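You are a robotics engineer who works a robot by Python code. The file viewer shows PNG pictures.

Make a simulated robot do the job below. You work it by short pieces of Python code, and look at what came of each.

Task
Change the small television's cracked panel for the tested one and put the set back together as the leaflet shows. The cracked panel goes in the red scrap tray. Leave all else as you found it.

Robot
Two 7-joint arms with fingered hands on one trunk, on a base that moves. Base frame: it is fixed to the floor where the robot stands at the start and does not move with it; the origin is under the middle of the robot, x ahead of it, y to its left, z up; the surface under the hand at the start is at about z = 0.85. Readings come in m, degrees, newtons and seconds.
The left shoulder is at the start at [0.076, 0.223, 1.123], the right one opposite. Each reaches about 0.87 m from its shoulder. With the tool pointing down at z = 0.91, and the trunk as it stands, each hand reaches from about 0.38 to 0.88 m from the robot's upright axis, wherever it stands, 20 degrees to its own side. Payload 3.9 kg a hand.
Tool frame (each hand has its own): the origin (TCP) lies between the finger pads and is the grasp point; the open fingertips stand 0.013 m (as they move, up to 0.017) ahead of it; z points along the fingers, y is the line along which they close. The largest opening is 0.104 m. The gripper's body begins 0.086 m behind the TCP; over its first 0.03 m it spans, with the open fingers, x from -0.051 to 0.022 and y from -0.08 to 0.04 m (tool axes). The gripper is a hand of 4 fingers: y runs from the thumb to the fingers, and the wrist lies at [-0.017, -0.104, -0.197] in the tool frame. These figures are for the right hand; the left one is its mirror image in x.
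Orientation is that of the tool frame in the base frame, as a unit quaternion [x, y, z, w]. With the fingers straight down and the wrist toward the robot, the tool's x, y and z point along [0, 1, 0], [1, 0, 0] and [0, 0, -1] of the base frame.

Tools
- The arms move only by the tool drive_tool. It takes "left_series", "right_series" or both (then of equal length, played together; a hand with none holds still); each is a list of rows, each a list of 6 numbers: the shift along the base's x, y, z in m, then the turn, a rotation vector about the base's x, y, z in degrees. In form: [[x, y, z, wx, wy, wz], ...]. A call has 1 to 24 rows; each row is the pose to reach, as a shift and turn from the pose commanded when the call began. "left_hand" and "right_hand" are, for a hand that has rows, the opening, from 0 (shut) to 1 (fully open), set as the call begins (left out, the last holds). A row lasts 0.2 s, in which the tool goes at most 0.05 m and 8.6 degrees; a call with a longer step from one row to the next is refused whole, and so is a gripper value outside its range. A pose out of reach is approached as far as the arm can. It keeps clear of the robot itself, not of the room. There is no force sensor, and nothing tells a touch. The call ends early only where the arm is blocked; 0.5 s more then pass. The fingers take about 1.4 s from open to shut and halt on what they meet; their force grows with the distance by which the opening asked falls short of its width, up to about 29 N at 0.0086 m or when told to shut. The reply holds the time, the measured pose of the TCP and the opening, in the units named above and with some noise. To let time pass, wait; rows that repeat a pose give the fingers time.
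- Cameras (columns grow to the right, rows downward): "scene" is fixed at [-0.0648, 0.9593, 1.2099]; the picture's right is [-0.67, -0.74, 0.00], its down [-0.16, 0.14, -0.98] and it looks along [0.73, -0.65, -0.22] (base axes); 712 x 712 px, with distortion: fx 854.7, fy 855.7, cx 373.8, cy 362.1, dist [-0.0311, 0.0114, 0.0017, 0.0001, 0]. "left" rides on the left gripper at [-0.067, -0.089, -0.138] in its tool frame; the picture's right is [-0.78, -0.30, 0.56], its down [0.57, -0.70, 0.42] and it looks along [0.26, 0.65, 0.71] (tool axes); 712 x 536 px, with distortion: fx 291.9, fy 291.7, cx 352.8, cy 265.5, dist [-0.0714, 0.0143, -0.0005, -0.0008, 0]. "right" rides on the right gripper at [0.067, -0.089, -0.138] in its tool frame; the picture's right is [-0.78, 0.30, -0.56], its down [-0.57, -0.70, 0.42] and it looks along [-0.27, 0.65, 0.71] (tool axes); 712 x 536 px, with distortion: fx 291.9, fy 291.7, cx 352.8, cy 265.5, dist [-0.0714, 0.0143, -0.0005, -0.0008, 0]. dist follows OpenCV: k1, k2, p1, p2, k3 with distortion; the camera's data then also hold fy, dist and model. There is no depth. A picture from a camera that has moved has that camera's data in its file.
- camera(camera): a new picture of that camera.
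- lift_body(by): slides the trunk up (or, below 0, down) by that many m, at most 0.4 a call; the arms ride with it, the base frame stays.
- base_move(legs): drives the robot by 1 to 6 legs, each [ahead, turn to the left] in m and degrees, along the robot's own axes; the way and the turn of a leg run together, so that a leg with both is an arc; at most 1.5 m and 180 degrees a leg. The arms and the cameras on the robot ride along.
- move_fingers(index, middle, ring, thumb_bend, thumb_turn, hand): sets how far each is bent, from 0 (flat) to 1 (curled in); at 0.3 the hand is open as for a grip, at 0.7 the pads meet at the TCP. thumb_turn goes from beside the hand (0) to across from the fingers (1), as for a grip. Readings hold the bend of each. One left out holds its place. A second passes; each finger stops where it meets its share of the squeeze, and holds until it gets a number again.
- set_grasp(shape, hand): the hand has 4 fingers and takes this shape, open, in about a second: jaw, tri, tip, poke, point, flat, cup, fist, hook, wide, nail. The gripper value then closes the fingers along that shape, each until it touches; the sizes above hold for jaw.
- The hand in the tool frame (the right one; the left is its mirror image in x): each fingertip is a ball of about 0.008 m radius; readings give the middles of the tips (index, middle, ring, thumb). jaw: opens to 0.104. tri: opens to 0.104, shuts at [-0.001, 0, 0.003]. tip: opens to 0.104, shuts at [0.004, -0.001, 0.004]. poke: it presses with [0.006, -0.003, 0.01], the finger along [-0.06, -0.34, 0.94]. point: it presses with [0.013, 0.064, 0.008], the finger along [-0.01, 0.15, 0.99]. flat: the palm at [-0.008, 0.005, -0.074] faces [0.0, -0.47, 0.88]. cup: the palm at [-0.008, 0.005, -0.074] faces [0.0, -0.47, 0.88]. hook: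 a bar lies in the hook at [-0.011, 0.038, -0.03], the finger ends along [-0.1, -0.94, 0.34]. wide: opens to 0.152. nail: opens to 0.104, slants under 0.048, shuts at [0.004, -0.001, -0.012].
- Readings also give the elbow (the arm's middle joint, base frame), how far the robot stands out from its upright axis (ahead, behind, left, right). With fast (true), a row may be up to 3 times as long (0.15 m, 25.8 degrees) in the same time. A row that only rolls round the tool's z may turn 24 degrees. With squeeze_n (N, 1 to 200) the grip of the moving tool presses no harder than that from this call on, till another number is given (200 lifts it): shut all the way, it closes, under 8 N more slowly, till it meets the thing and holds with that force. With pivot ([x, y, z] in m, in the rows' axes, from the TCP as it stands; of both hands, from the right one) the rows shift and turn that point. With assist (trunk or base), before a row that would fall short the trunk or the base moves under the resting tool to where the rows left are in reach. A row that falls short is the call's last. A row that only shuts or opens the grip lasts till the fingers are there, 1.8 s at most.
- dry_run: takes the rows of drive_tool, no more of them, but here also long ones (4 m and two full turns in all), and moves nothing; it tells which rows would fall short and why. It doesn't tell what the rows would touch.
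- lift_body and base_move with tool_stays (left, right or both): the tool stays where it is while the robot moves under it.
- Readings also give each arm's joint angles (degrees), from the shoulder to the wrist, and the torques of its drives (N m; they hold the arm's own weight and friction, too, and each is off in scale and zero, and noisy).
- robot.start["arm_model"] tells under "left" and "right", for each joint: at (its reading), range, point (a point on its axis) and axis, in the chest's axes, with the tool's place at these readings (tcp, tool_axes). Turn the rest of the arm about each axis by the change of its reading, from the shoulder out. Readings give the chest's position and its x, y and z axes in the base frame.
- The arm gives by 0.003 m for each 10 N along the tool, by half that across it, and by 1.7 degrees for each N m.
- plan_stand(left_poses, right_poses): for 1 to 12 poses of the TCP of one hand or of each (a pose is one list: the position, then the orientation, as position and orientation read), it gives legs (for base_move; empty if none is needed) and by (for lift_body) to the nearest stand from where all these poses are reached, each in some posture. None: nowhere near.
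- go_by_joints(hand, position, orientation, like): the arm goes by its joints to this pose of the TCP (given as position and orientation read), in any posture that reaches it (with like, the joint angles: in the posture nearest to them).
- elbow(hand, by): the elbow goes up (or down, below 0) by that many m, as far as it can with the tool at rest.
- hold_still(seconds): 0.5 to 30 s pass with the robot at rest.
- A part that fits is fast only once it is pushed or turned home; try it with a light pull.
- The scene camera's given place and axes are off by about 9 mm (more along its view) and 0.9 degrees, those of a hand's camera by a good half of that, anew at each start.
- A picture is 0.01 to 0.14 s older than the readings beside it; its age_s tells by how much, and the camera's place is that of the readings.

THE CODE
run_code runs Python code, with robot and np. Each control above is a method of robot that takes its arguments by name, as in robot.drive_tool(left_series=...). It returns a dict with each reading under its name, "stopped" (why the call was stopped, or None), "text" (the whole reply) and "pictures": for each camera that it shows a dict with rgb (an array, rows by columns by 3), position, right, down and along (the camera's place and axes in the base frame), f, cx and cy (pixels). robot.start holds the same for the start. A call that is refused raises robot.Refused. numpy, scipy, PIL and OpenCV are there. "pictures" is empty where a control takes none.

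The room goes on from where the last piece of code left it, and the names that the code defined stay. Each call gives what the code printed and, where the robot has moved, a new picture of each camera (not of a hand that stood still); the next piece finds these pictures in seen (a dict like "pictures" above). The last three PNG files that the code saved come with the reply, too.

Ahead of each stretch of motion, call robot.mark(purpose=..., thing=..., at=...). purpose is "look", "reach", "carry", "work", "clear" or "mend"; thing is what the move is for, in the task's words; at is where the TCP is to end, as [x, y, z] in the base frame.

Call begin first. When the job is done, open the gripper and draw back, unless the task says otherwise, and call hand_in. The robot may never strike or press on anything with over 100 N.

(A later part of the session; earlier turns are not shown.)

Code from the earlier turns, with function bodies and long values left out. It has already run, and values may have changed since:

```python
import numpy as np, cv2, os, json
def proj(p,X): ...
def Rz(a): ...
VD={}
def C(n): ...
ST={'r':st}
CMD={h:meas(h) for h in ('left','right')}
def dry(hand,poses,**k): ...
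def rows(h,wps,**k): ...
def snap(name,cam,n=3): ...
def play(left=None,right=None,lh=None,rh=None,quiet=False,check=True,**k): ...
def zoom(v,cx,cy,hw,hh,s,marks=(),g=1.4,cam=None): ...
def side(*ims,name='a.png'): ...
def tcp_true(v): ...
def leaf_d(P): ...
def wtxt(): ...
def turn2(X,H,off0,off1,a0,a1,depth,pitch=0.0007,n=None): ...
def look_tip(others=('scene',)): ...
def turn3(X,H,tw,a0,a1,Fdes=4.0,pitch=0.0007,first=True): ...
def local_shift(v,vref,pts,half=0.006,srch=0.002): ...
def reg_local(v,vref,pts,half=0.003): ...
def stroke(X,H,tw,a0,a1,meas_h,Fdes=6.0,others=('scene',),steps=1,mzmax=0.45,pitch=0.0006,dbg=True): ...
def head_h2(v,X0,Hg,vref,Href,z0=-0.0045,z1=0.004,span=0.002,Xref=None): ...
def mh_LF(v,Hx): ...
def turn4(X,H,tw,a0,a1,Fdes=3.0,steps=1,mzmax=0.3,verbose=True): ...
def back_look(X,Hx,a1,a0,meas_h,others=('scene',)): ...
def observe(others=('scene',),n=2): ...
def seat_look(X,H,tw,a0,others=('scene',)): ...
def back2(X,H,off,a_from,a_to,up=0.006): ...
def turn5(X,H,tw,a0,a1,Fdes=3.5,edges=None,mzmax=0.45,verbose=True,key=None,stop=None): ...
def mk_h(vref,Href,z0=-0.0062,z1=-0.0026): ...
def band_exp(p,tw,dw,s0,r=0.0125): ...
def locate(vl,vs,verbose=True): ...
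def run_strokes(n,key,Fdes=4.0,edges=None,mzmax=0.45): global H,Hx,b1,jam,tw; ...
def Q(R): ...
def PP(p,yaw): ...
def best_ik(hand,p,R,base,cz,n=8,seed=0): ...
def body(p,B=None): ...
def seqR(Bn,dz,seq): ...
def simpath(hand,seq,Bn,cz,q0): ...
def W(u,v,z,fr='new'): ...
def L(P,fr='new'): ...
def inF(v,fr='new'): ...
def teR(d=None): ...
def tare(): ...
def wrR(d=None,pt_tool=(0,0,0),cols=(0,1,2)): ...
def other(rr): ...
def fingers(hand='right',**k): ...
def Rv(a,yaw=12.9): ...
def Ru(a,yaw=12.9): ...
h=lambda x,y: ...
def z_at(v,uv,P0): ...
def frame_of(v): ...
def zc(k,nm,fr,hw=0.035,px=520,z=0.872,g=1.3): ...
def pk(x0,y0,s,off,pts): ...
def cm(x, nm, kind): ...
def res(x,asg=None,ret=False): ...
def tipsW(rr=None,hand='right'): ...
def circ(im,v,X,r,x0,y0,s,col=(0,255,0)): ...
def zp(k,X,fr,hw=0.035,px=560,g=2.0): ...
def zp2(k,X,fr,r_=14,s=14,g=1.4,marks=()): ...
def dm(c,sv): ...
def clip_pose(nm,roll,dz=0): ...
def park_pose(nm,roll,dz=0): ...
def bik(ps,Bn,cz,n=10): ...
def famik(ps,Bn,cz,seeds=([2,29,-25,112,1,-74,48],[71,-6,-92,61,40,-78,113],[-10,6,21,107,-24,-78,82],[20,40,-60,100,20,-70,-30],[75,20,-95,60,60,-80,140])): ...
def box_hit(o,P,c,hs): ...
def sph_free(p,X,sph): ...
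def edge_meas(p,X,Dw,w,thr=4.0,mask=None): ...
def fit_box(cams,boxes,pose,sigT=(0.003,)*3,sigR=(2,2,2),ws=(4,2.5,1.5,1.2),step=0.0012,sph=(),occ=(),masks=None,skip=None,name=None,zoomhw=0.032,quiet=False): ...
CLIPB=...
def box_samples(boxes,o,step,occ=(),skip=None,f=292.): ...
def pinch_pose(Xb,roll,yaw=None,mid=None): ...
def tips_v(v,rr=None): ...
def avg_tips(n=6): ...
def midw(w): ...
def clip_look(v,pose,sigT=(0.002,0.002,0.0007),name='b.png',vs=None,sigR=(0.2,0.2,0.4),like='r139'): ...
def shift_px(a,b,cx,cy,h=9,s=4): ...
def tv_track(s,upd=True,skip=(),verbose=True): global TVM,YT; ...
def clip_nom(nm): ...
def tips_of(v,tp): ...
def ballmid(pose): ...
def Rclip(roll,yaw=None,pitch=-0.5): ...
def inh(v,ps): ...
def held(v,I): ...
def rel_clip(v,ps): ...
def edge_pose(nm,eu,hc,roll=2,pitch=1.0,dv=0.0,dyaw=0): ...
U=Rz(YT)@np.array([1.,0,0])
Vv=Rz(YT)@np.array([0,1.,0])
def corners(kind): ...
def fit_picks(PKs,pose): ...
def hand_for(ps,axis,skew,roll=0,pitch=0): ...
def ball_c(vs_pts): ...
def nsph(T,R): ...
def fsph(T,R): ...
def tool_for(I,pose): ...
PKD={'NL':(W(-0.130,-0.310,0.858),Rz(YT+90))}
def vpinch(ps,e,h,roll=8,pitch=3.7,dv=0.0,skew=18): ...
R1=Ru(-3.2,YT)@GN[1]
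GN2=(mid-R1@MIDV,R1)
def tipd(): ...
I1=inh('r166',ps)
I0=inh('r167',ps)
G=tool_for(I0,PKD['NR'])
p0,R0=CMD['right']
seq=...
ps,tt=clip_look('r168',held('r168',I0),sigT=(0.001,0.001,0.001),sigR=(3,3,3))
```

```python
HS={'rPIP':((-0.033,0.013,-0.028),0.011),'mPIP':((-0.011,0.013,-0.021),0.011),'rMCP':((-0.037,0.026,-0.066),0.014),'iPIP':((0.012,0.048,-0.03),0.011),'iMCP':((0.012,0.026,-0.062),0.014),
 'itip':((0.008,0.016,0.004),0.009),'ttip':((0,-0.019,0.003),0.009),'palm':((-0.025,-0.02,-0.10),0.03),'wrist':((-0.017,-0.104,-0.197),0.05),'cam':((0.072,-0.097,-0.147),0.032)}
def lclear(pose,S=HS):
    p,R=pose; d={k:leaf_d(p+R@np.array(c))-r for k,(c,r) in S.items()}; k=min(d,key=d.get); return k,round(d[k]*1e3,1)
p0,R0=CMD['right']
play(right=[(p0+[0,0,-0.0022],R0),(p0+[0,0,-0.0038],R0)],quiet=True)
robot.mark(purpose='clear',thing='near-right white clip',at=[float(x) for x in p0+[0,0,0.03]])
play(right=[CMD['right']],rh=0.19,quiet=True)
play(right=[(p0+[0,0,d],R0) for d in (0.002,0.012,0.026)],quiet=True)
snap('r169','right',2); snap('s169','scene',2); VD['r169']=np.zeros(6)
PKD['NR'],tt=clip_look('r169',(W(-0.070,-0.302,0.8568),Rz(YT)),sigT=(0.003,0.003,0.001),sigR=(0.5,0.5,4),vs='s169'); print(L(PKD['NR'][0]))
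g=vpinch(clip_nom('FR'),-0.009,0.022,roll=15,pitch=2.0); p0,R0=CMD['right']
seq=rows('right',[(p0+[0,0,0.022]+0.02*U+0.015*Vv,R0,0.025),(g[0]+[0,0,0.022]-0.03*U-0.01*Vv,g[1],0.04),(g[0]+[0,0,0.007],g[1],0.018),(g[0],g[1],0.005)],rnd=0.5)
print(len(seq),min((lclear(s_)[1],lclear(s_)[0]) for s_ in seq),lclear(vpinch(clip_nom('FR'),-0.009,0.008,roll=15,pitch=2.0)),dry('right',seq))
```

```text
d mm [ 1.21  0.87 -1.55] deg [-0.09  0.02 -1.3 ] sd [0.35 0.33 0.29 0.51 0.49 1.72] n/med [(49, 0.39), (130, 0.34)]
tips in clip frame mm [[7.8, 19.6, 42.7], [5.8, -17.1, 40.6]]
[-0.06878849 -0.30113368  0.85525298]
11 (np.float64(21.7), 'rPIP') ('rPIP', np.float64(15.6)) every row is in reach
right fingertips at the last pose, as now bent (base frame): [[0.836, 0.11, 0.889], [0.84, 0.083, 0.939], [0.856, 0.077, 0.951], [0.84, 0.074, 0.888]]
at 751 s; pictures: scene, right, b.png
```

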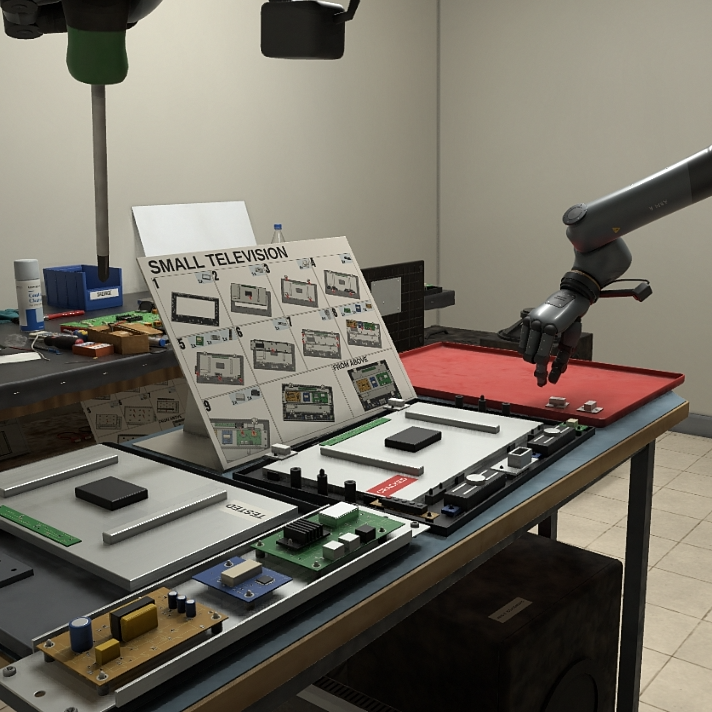

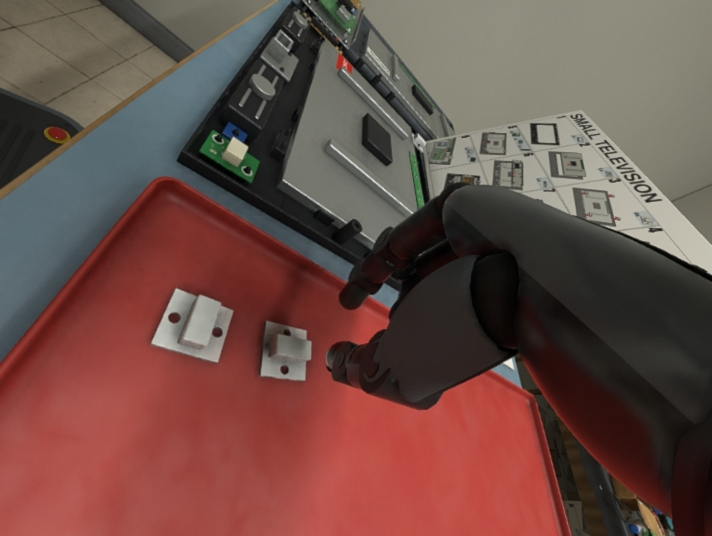

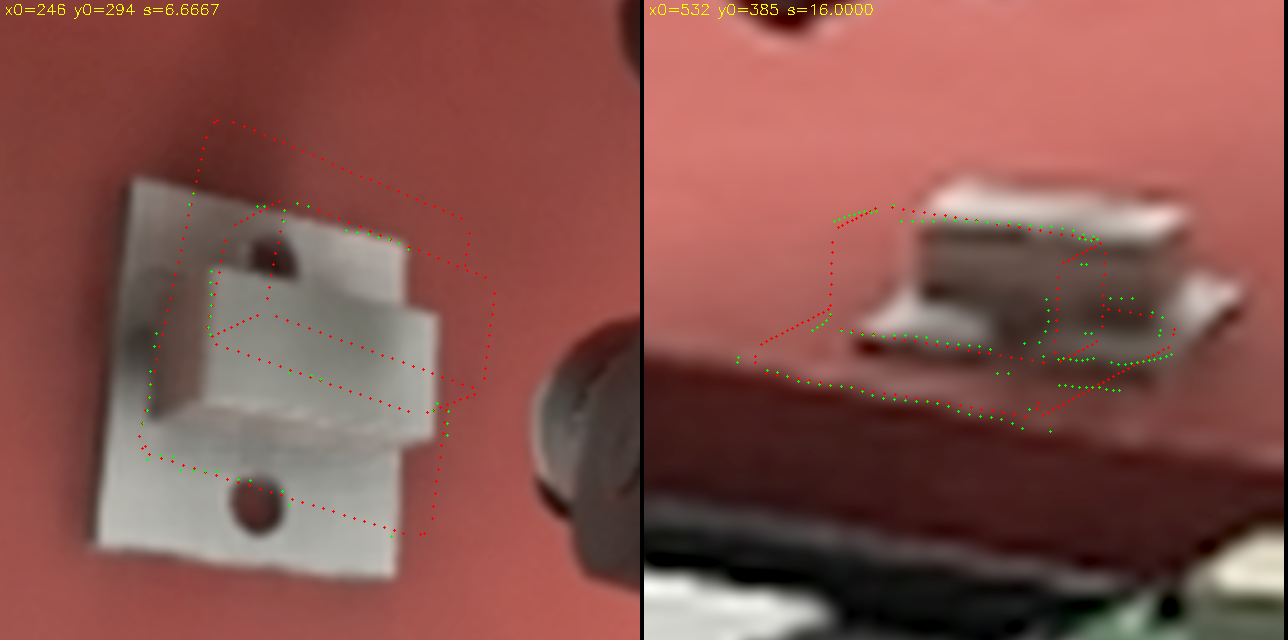

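```python
def coarse(p,boxes,pose,rng=0.012,stp=0.001,ya=range(-16,17,4),sph=(),step=0.002):
    im=p.get('f32',p['rgb']).astype(np.float32); im=cv2.GaussianBlur(np.sqrt(im+4),(0,0),0.9); gx=cv2.Sobel(im,cv2.CV_32F,1,0); gy=cv2.Sobel(im,cv2.CV_32F,0,1); best=(-1,)
    g=np.arange(-rng,rng+1e-9,stp); Dd=np.array([(a,b,0) for a in g for b in g])@pose[1].T
    for y in ya:
        RR=pose[1]@Rz(y); S,Dv,_=box_samples(boxes,RR.T@(p['position']-pose[0]),step); X=pose[0]+S@RR.T; k=sph_free(p,X,sph); X,Dv=X[k],Dv[k]
        t_=proj(p,X+Dv@RR.T*1e-4)-proj(p,X); t_/=np.linalg.norm(t_,axis=1)[:,None]; uv=proj(p,X[None]+Dd[:,None]).astype(np.float32)
        a=cv2.remap(gx,uv[...,0],uv[...,1],cv2.INTER_LINEAR); b=cv2.remap(gy,uv[...,0],uv[...,1],cv2.INTER_LINEAR)
        sc=np.sqrt(np.linalg.norm(-a*t_[None,:,1,None]+b*t_[None,:,0,None],axis=2)).mean(1); i=sc.argmax()
        if sc[i]>best[0]: best=(sc[i],pose[0]+Dd[i],RR)
    return best[1],best[2]
c0=coarse(C('r169'),CLIPB,(W(-0.070,-0.302,0.8568),Rz(YT)))
PKD['NR'],tt=clip_look('r169',c0,sigT=(0.003,0.003,0.001),sigR=(0.5,0.5,4),vs='s169',name='c.png'); print(L(PKD['NR'][0]))
robot.mark(purpose='reach',thing='far-right white clip',at=[float(x) for x in vpinch(clip_nom('FR'),-0.009,0.008,roll=15,pitch=2.0)[0]])
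play(right=seq,rh=0.17); print(ST['r']['right_fingertips'])
snap('r170','right',3); snap('s170','scene',3); VD['r170']=np.zeros(6); tv_track('s170')
ps,tt=clip_look('r170',coarse(C('r170'),CLIPB,clip_nom('FR'),rng=0.004,ya=[0],sph=fsph(tips_v('r170'),tcp_true('r170')[1])),sigT=(0.003,0.003,0.001)); print(L(ps[0]))
def scene_tips(v,s,ps,hw=24,sc=16,name='a.png'):
    T=tips_v(v); c_=np.round(proj(C(s),T[[0,3]].mean(0)*0.5+ps[0]*0.5)).astype(int); im=zoom(s,*c_,hw,hw,sc,g=1.8)
    for i in(0,3): circ(im,s,T[i],0.0076,c_[0]-hw,c_[1]-hw,sc)
    for q in (proj(C(s),ps[0]+np.vstack([corners('P'),corners('H')])@ps[1].T)-(c_-hw)+.5)*sc: cv2.drawMarker(im,(int(q[0]),int(q[1])),(255,0,0),0,9,1)
    side(im,zoom(v,350,335,64,64,6,g=1.8),name=name)
scene_tips('r170','s170',ps)
```

```text
d mm [-0.24 -0.46  0.03] deg [-0.87  0.25 -0.71] sd [0.26 0.11 0.21 0.74 0.61 0.63] n/med [(174, 0.31), (160, 0.19)]
tips in clip frame mm [[16.7, 24.3, 41.6], [9.3, -11.7, 38.9]]
[-0.07417553 -0.30849008  0.85683148]
right p [0.8417 0.091  0.8912] err mm [ 0.7 -1.3 -1.8] deg [0.03 0.   0.24] w 0.0197 q [23.4, 68.3, -32.0, 82.2, 105.6, -44.1, -68.6] tq [14.14, 12.37, 10.01, 1.21, -0.35, 0.55, -0.02]
t 753.7 stopped None chest [0.1167, 0.1739, 1.2704]
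[[0.0082, 0.0166, 0.0044], [-0.0113, -0.0041, -0.0458], [-0.0307, -0.0064, -0.0546], [0.0003, -0.0169, 0.0028]]
set moved mm [-0.29  0.26] deg 0.050 n 15 med 0.08 max 0.22
d mm [ 0.02 -0.24 -0.26] deg [ 0.01  0.02 -0.03] sd [0.59 0.37 0.67 0.19 0.2  0.33] n/med [(157, 0.16)]
tips in clip frame mm [[-5.4, 17.5, 19.7], [-8.5, -16.8, 19.3]]
[ 0.1163185 -0.1361395  0.8664449]
at 754 s; pictures: scene, right, c.png, b.png, a.png
```

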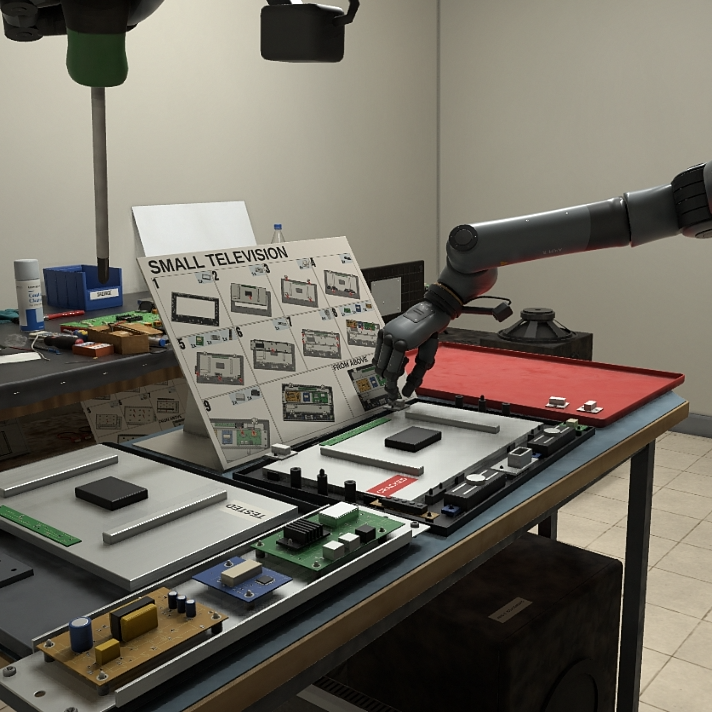

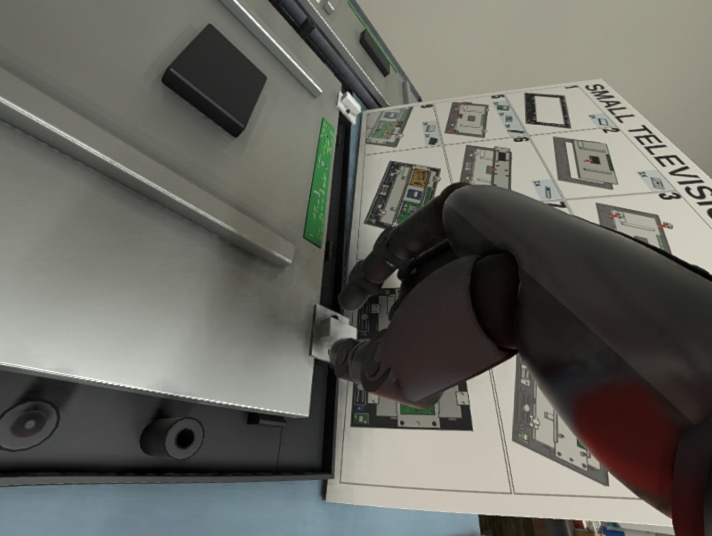

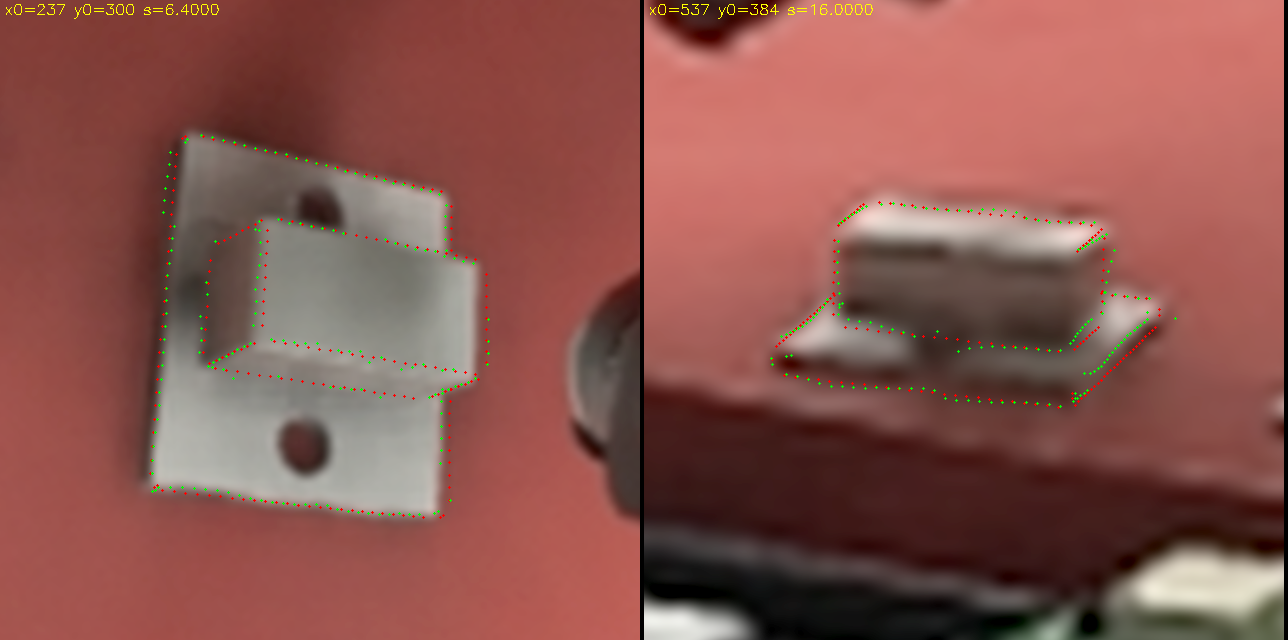

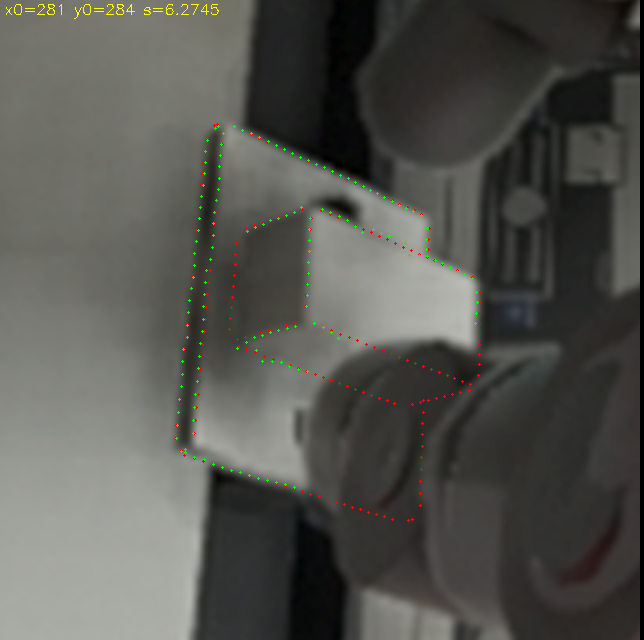

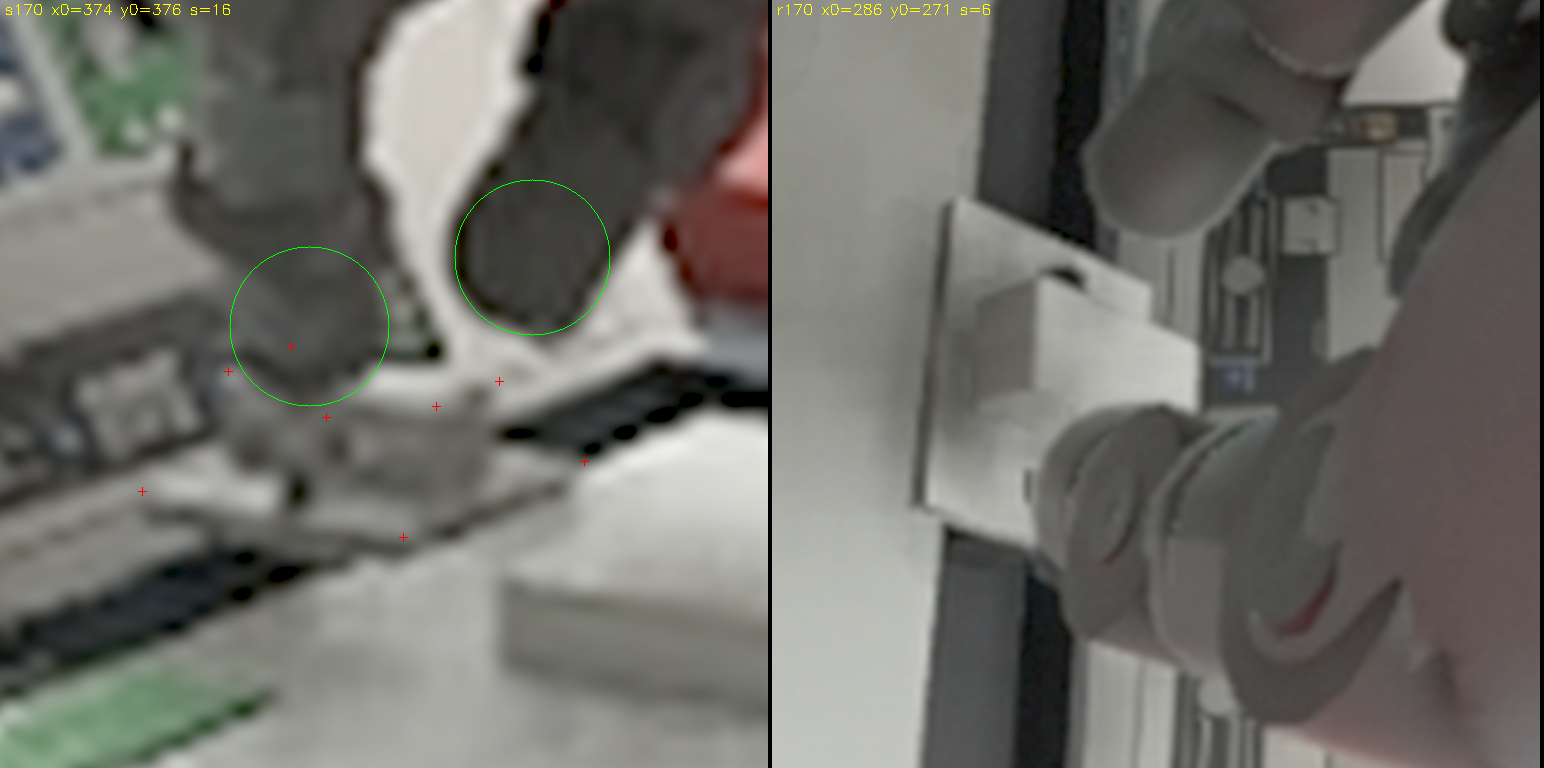

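```python
p0,R0=CMD['right']; GF=(p0+Rz(YT)@np.array([-0.0019,-0.0004,-0.0113]),R0)
play(right=[(GF[0]+[0,0,d],R0) for d in(0.007,0.003,0.001,0)]); print(ST['r']['right_fingertips'])
snap('r171','right',3); snap('s171','scene',3); VD['r171']=np.zeros(6)
ps,tt=clip_look('r171',clip_nom('FR'),sigT=(0.003,0.003,0.001)); print(L(ps[0])); scene_tips('r171','s171',ps)
```

```text
right p [0.8392 0.0906 0.8814] err mm [-0.1 -0.8 -0.3] deg [0.17 0.01 0.03] w 0.0197 q [22.9, 67.3, -32.1, 81.4, 105.4, -43.7, -69.5] tq [14.14, 12.75, 10.12, 0.94, -0.49, 0.49, -0.03]
t 754.6 stopped None chest [0.1165, 0.1738, 1.2704]
[[0.0082, 0.0166, 0.0044], [-0.0113, -0.0041, -0.0458], [-0.0307, -0.0064, -0.0546], [0.0003, -0.0169, 0.0028]]
d mm [0.4  0.01 0.01] deg [ 0.01 -0.01  0.07] sd [0.75 0.51 0.76 0.2  0.2  0.35] n/med [(118, 0.18)]
tips in clip frame mm [[-8.4, 17.1, 10.3], [-11.5, -17.2, 9.8]]
[ 0.11670074 -0.13489475  0.86671111]
at 755 s; pictures: scene, right, b.png, a.png
```

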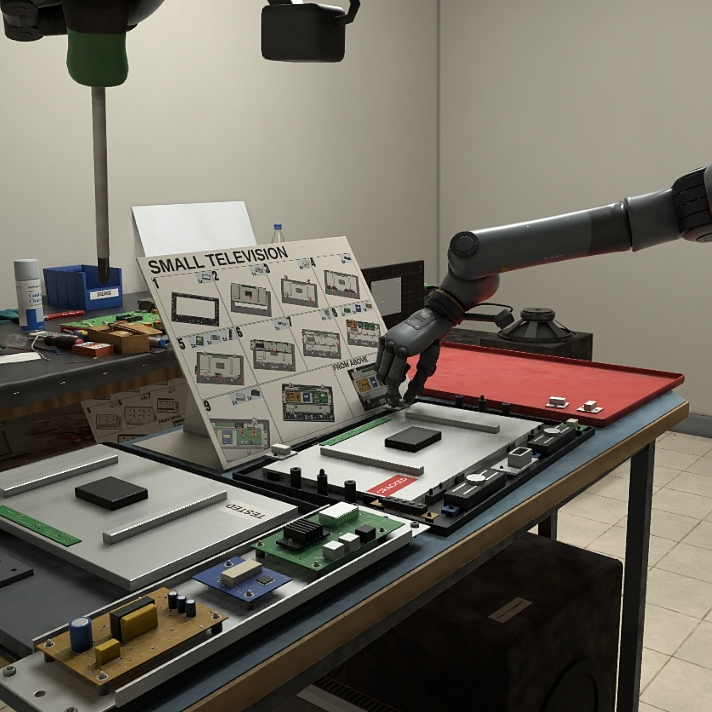

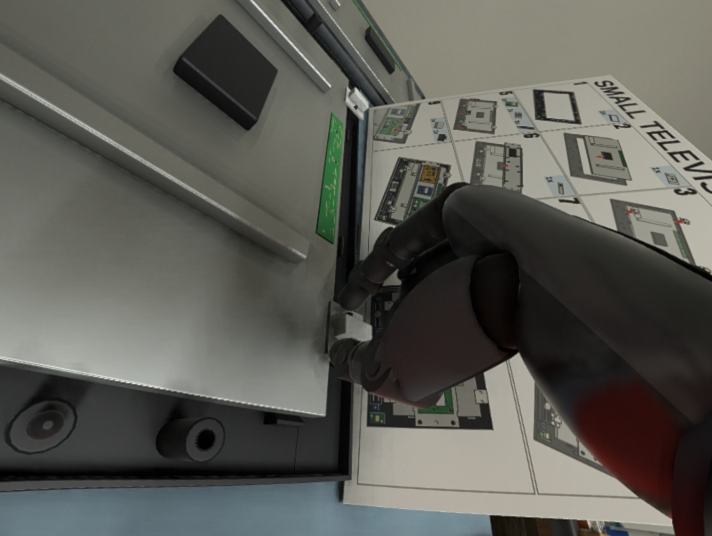

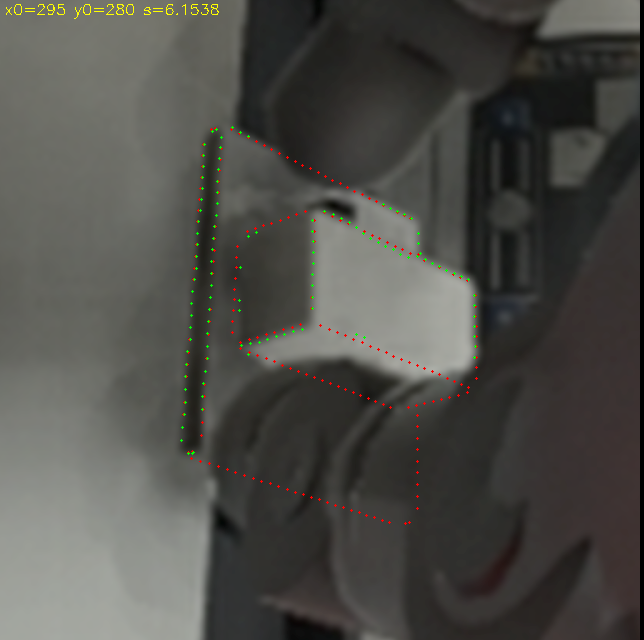

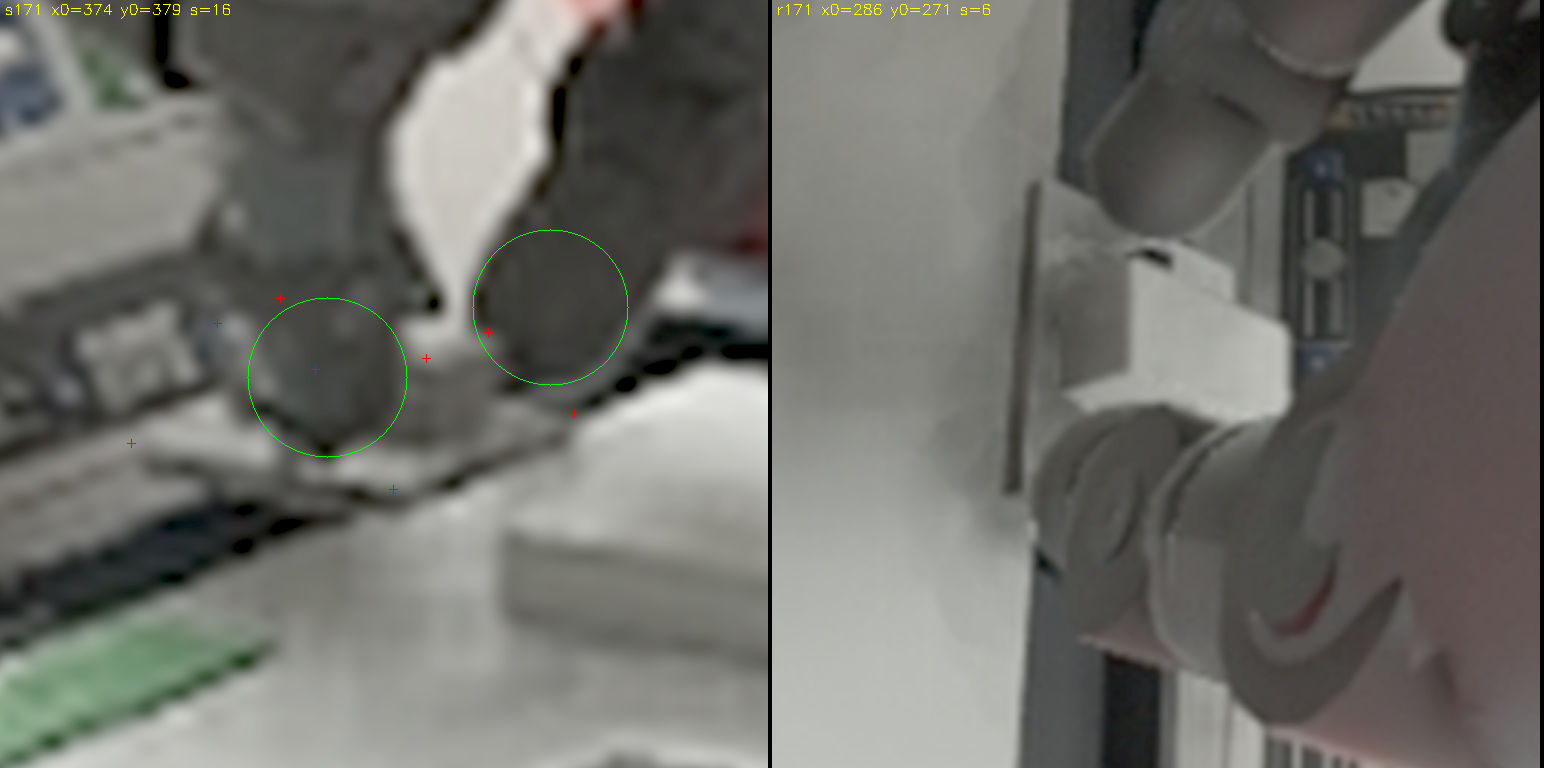

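```python
GF=(GF[0]+Rz(YT)@np.array([0.0008,0.0,-0.0019]),R0)
play(right=[GF],quiet=True); play(right=[GF],rh=0.0,squeeze_n=8); print(ST['r']['right_fingertips'],tipd())
snap('r172','right',3); snap('s172','scene',3); VD['r172']=np.zeros(6)
ps,tt=clip_look('r172',clip_nom('FR'),sigT=(0.003,0.003,0.001),sigR=(1,1,2)); print(L(ps[0])); scene_tips('r172','s172',ps)
```

```text
right p [0.8406 0.0914 0.8803] err mm [ 0.5 -0.2  0.5] deg [ 0.16 -0.22  0.02] w 0.0132 q [23.1, 67.1, -32.1, 81.1, 105.3, -43.7, -69.6] tq [12.71, 12.75, 8.69, 0.9, -0.36, 0.43, 0.01]
t 756.2 stopped None chest [0.1164, 0.1737, 1.2704]
[[0.0084, 0.0124, 0.0032], [-0.0102, -0.0046, -0.049], [-0.0304, -0.0066, -0.0574], [0.001, -0.0153, 0.0033]] 28.7
d mm [ 0.65 -0.37 -0.05] deg [ 0.05 -0.17  0.12] sd [0.86 0.65 0.88 0.83 0.83 0.99] n/med [(92, 0.2)]
tips in clip frame mm [[-9.1, 13.9, 10.2], [-10.6, -14.7, 8.7]]
[ 0.11695463 -0.13526833  0.86664905]
at 756 s; pictures: scene, right, b.png, a.png
```

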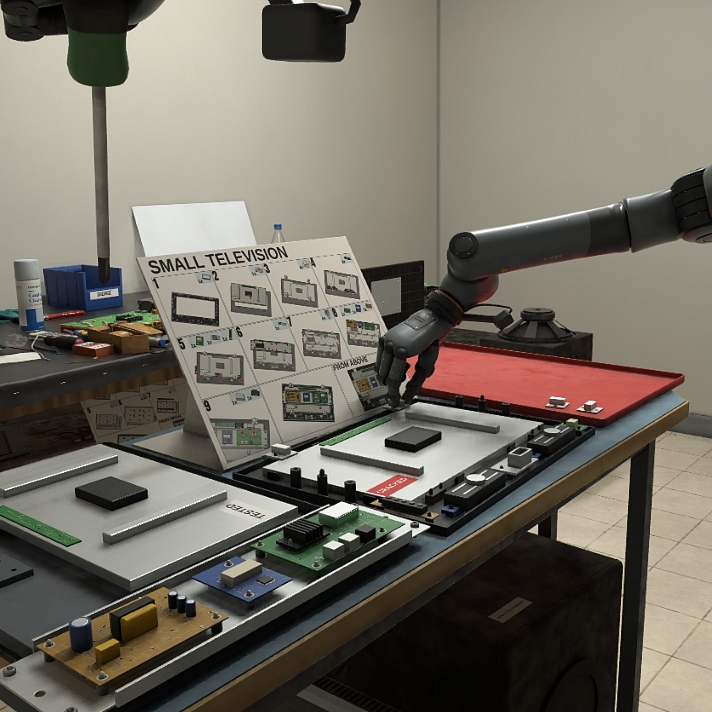

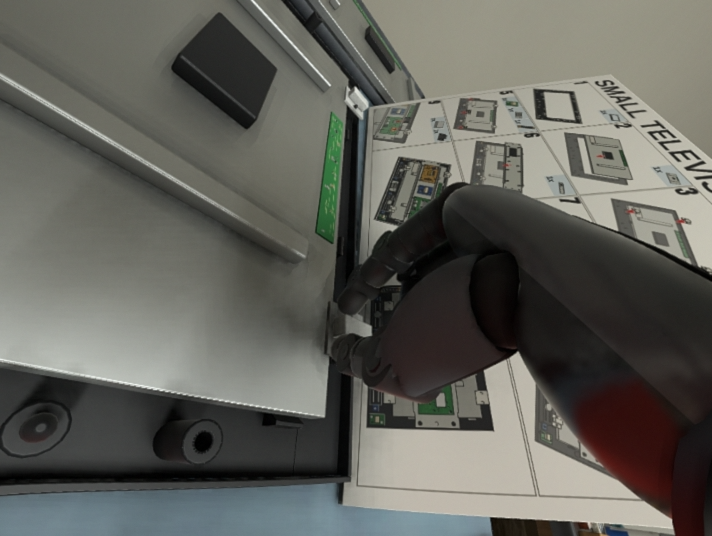

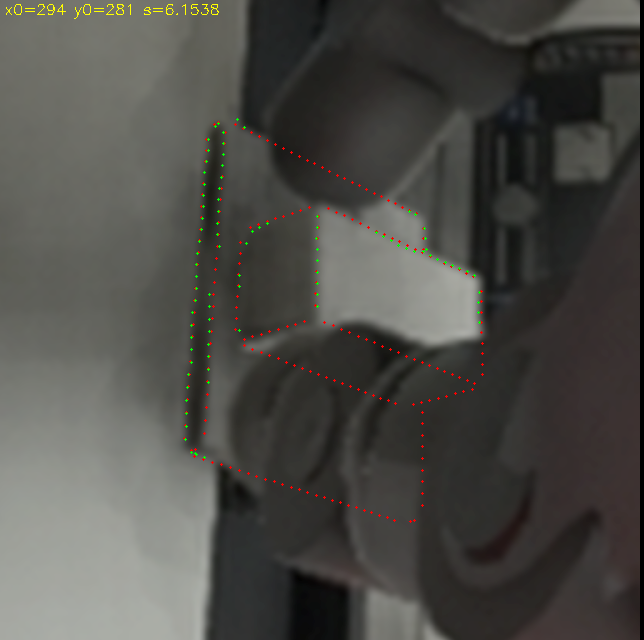

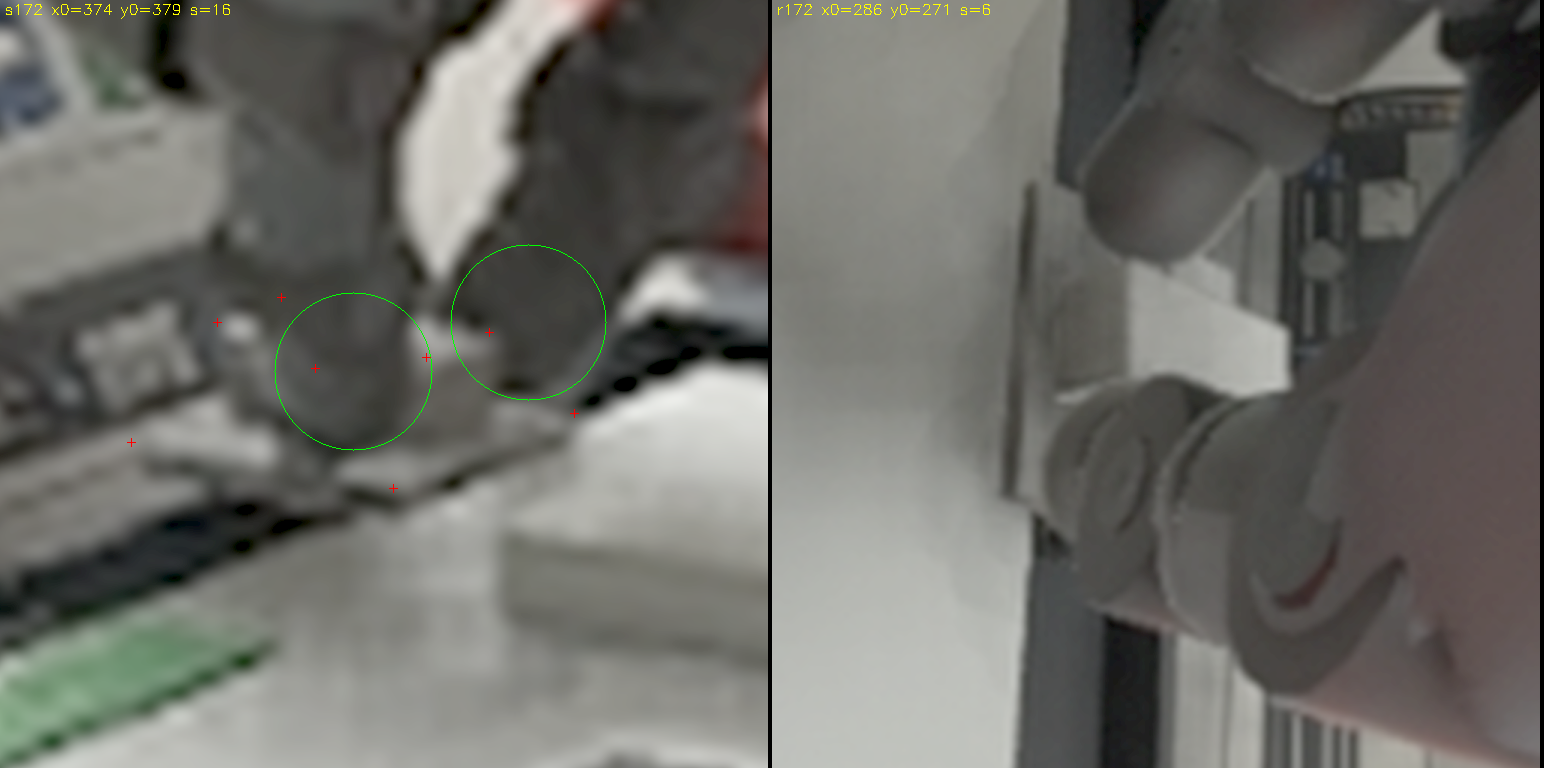

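```python
robot.mark(purpose='work',thing='far-right white clip',at=[float(x) for x in GF[0]+[0,0,0.02]])
I0=inh('r172',ps)
play(right=[(GF[0]+[0,0,d],R0) for d in(0.0,0.002,0.0045)]); print(ST['r']['right_fingertips'],tipd())
snap('r173','right',2); snap('s173','scene',2); VD['r173']=np.zeros(6)
ps,tt=clip_look('r173',held('r173',I0),sigT=(0.002,0.002,0.002),sigR=(3,4,3)); print(L(ps[0])); scene_tips('r173','s173',ps)
```

```text
right p [0.8405 0.0924 0.8859] err mm [0.4 0.8 1.6] deg [ 0.14 -0.34  0.13] w 0.0126 q [23.1, 67.7, -31.9, 82.0, 105.2, -43.6, -68.9] tq [12.56, 11.95, 7.93, 1.79, -0.32, 0.1, 0.09]
t 757.5 stopped None chest [0.1168, 0.1732, 1.2707]
[[0.0075, 0.0064, 0.0012], [-0.0107, -0.0017, -0.0564], [-0.0303, -0.0045, -0.0637], [0.0004, -0.0079, 0.0011]] 16.0
d mm [-0.56 -0.86 -2.3 ] deg [ 1.2  -2.48  1.07] sd [1.51 0.87 2.06 1.86 4.74 1.53] n/med [(57, 0.11)]
tips in clip frame mm [[-9.3, 9.2, 14.2], [-7.3, -6.7, 14.6]]
[ 0.11577957 -0.13547553  0.86998899]
at 757 s; pictures: scene, right, b.png, a.png
```

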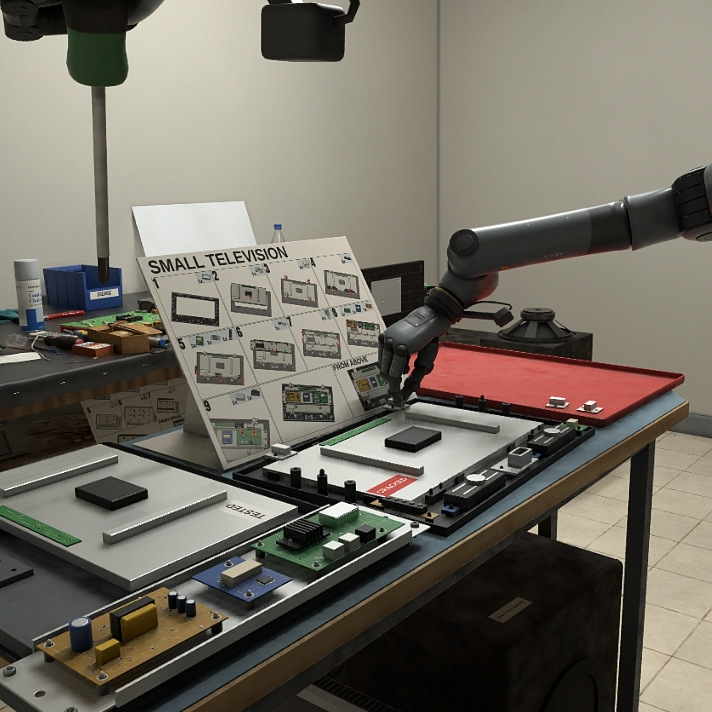

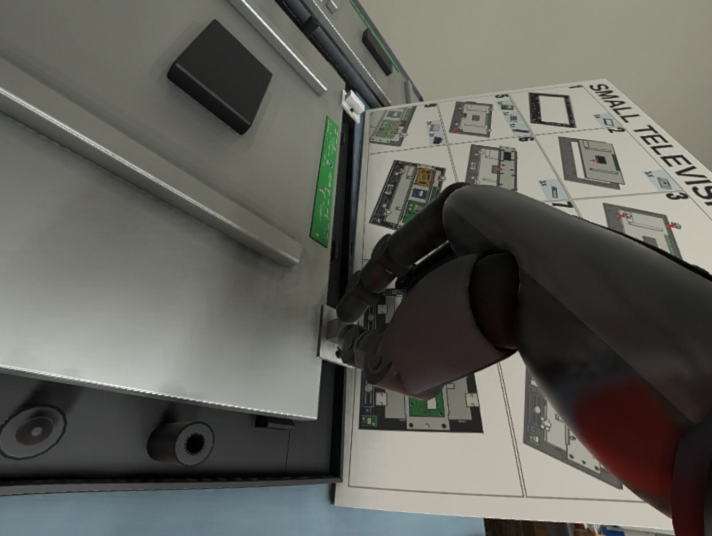

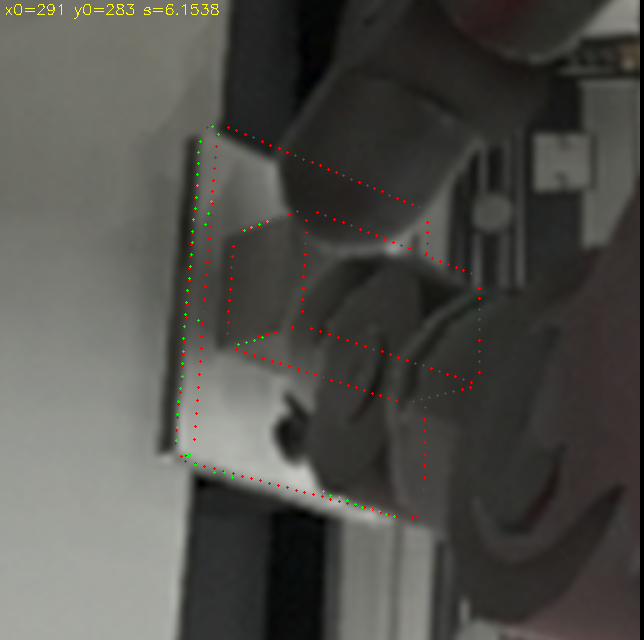

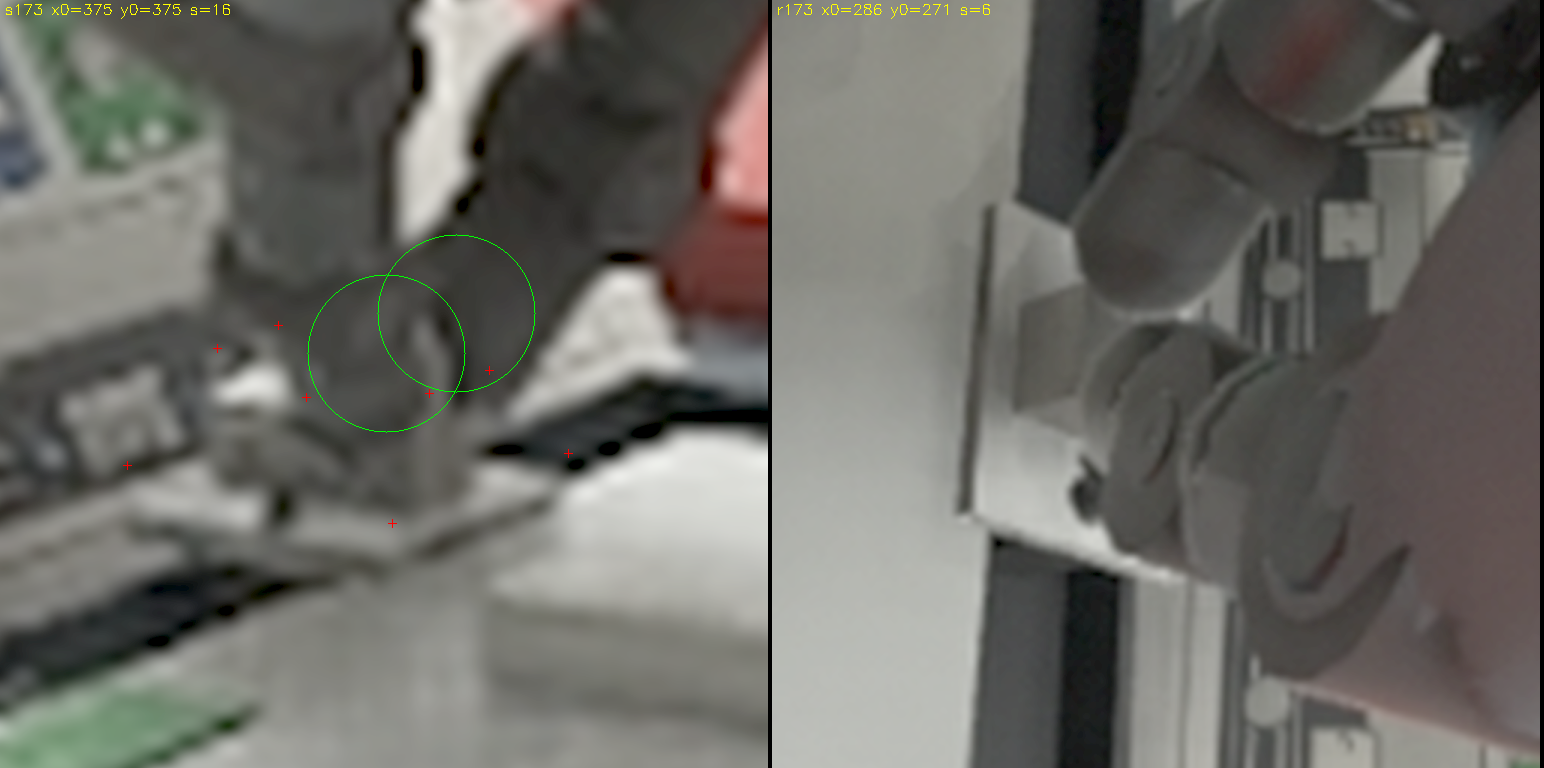

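```python
p0,R0=CMD['right']; MIDS=np.array([0.0037,-0.0006,0.0025])
Rd=Rclip(6,YT+90-15,0); post=W(0.040,-0.196,0.8725); dd=Rz(YT)@np.array([-1,-0.25,0]); dd/=np.linalg.norm(dd)
A0=post-dd*0.0155-Rd@MIDS
seq=rows('right',[(p0+[0,0,0.010],R0,0.006),(A0+[0,0,0.026]+0.01*U,Rd,0.03,4),(A0+[0,0,0.008],Rd,0.01),(A0,Rd,0.005)],rnd=0.4)
print(len(seq),min((lclear(s_)[1],lclear(s_)[0]) for s_ in seq))
robot.mark(purpose='mend',thing='television, turned by the jammed screw',at=[float(x) for x in A0+dd*0.033])
play(right=seq,squeeze_n=8); print(ST['r']['right_fingertips'])
snap('r174','right',2); snap('s174','scene',2); VD['r174']=np.zeros(6)
print([np.round(L(t),4) for t in tips_v('r174')[[0,3]]])
side(zoom('r174',345,335,70,70,5,g=2.4),zoom('s174',478,392,35,35,10,g=1.8),name='a.png')
```

```text
9 (np.float64(20.3), 'rPIP')
right p [0.8041 0.0254 0.8734] err mm [ 0.4  0.8 -2. ] deg [ 0.16  0.08 -0.01] w 0.0 q [19.6, 72.9, -30.8, 80.3, 112.3, -54.1, -73.5] tq [12.3, 13.98, 8.83, 0.76, -0.27, 0.31, -0.01]
t 759.8 stopped None chest [0.1162, 0.1733, 1.2713]
[[0.0073, 0.0019, 0.0045], [-0.0111, -0.0027, -0.0549], [-0.0302, -0.0056, -0.062], [-0.0023, -0.0058, 0.0019]]
[array([ 0.0535, -0.1894,  0.8702]), array([ 0.0605, -0.1994,  0.8735])]
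at 760 s; pictures: scene, right, a.png
```

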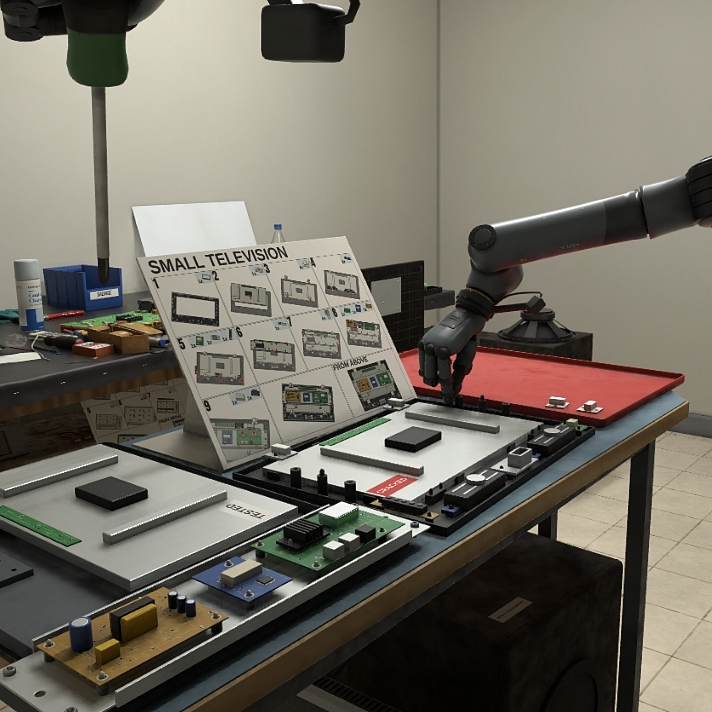

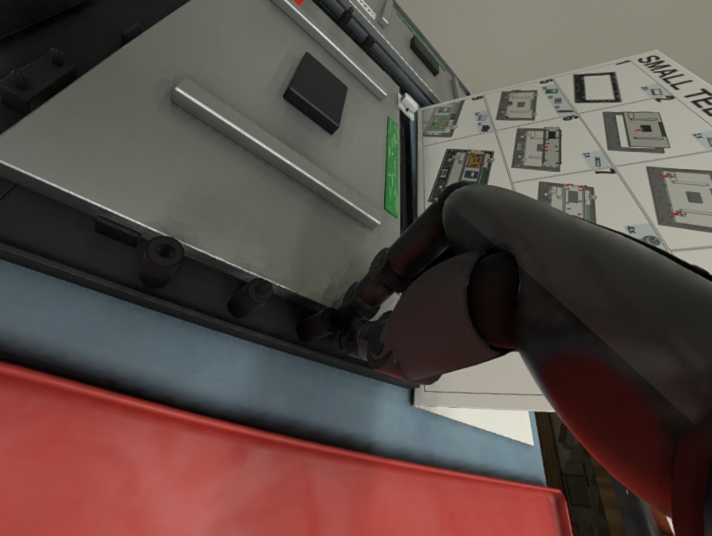

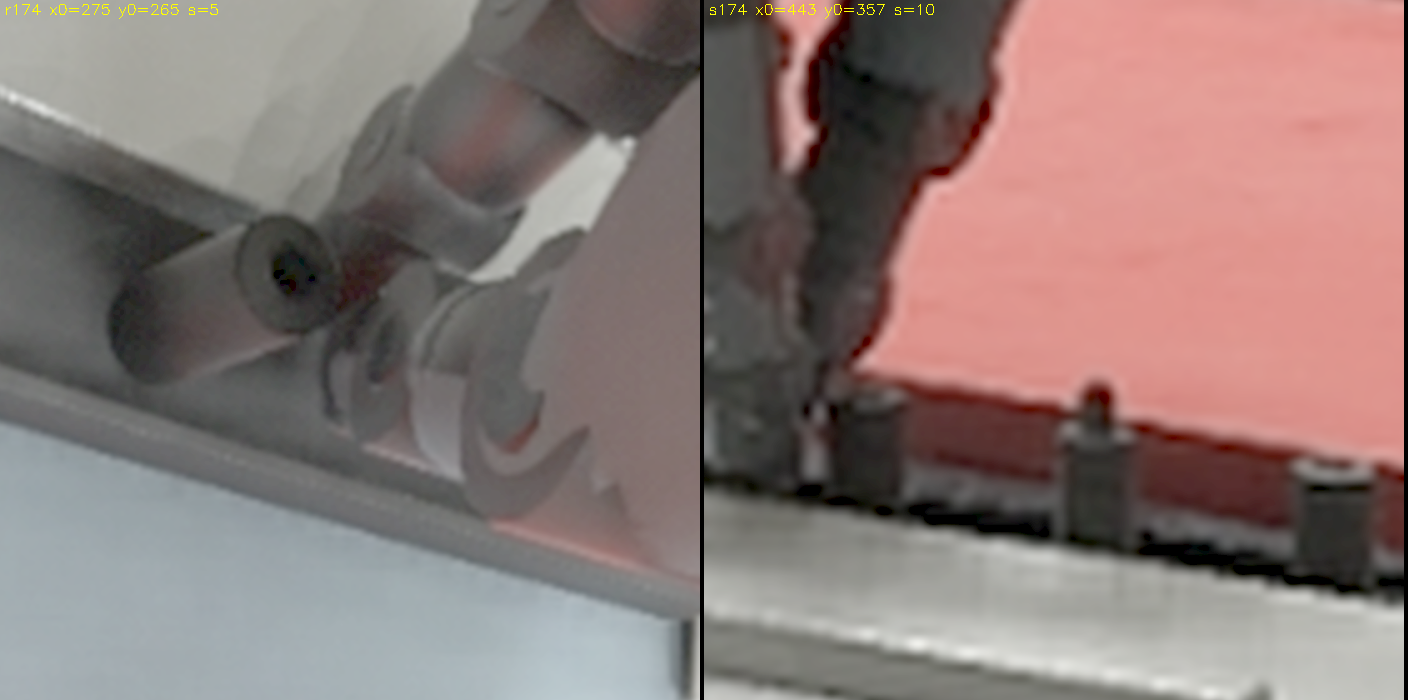

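```python
dd=Rz(YT)@np.array([-1,-0.28,0]); dd/=np.linalg.norm(dd)
play(right=[(A0+dd*d+[0,0,0.001],Rd) for d in(0.004,0.009,0.016,0.023,0.028,0.032)])
snap('r175','right',2); snap('s175','scene',3); VD['r175']=np.zeros(6)
print([np.round(L(t),4) for t in tips_v('r175')[[0,3]]])
side(zoom('s175',420,470,200,90,4,g=1.5),name='a.png')
```

```text
right p [0.7771 0.0108 0.8759] err mm [ 1.5  1.5 -0.5] deg [ 0.16 -0.26 -0.13] w 0.0 q [12.2, 77.9, -27.8, 87.3, 115.0, -50.7, -73.7] tq [9.72, 13.7, 6.88, -0.21, -0.19, -0.82, 0.01]
t 761.5 stopped None chest [0.117, 0.1727, 1.2696]
[array([ 0.0253, -0.1962,  0.8708]), array([ 0.0322, -0.2058,  0.8745])]
at 761 s; pictures: scene, right, a.png
```

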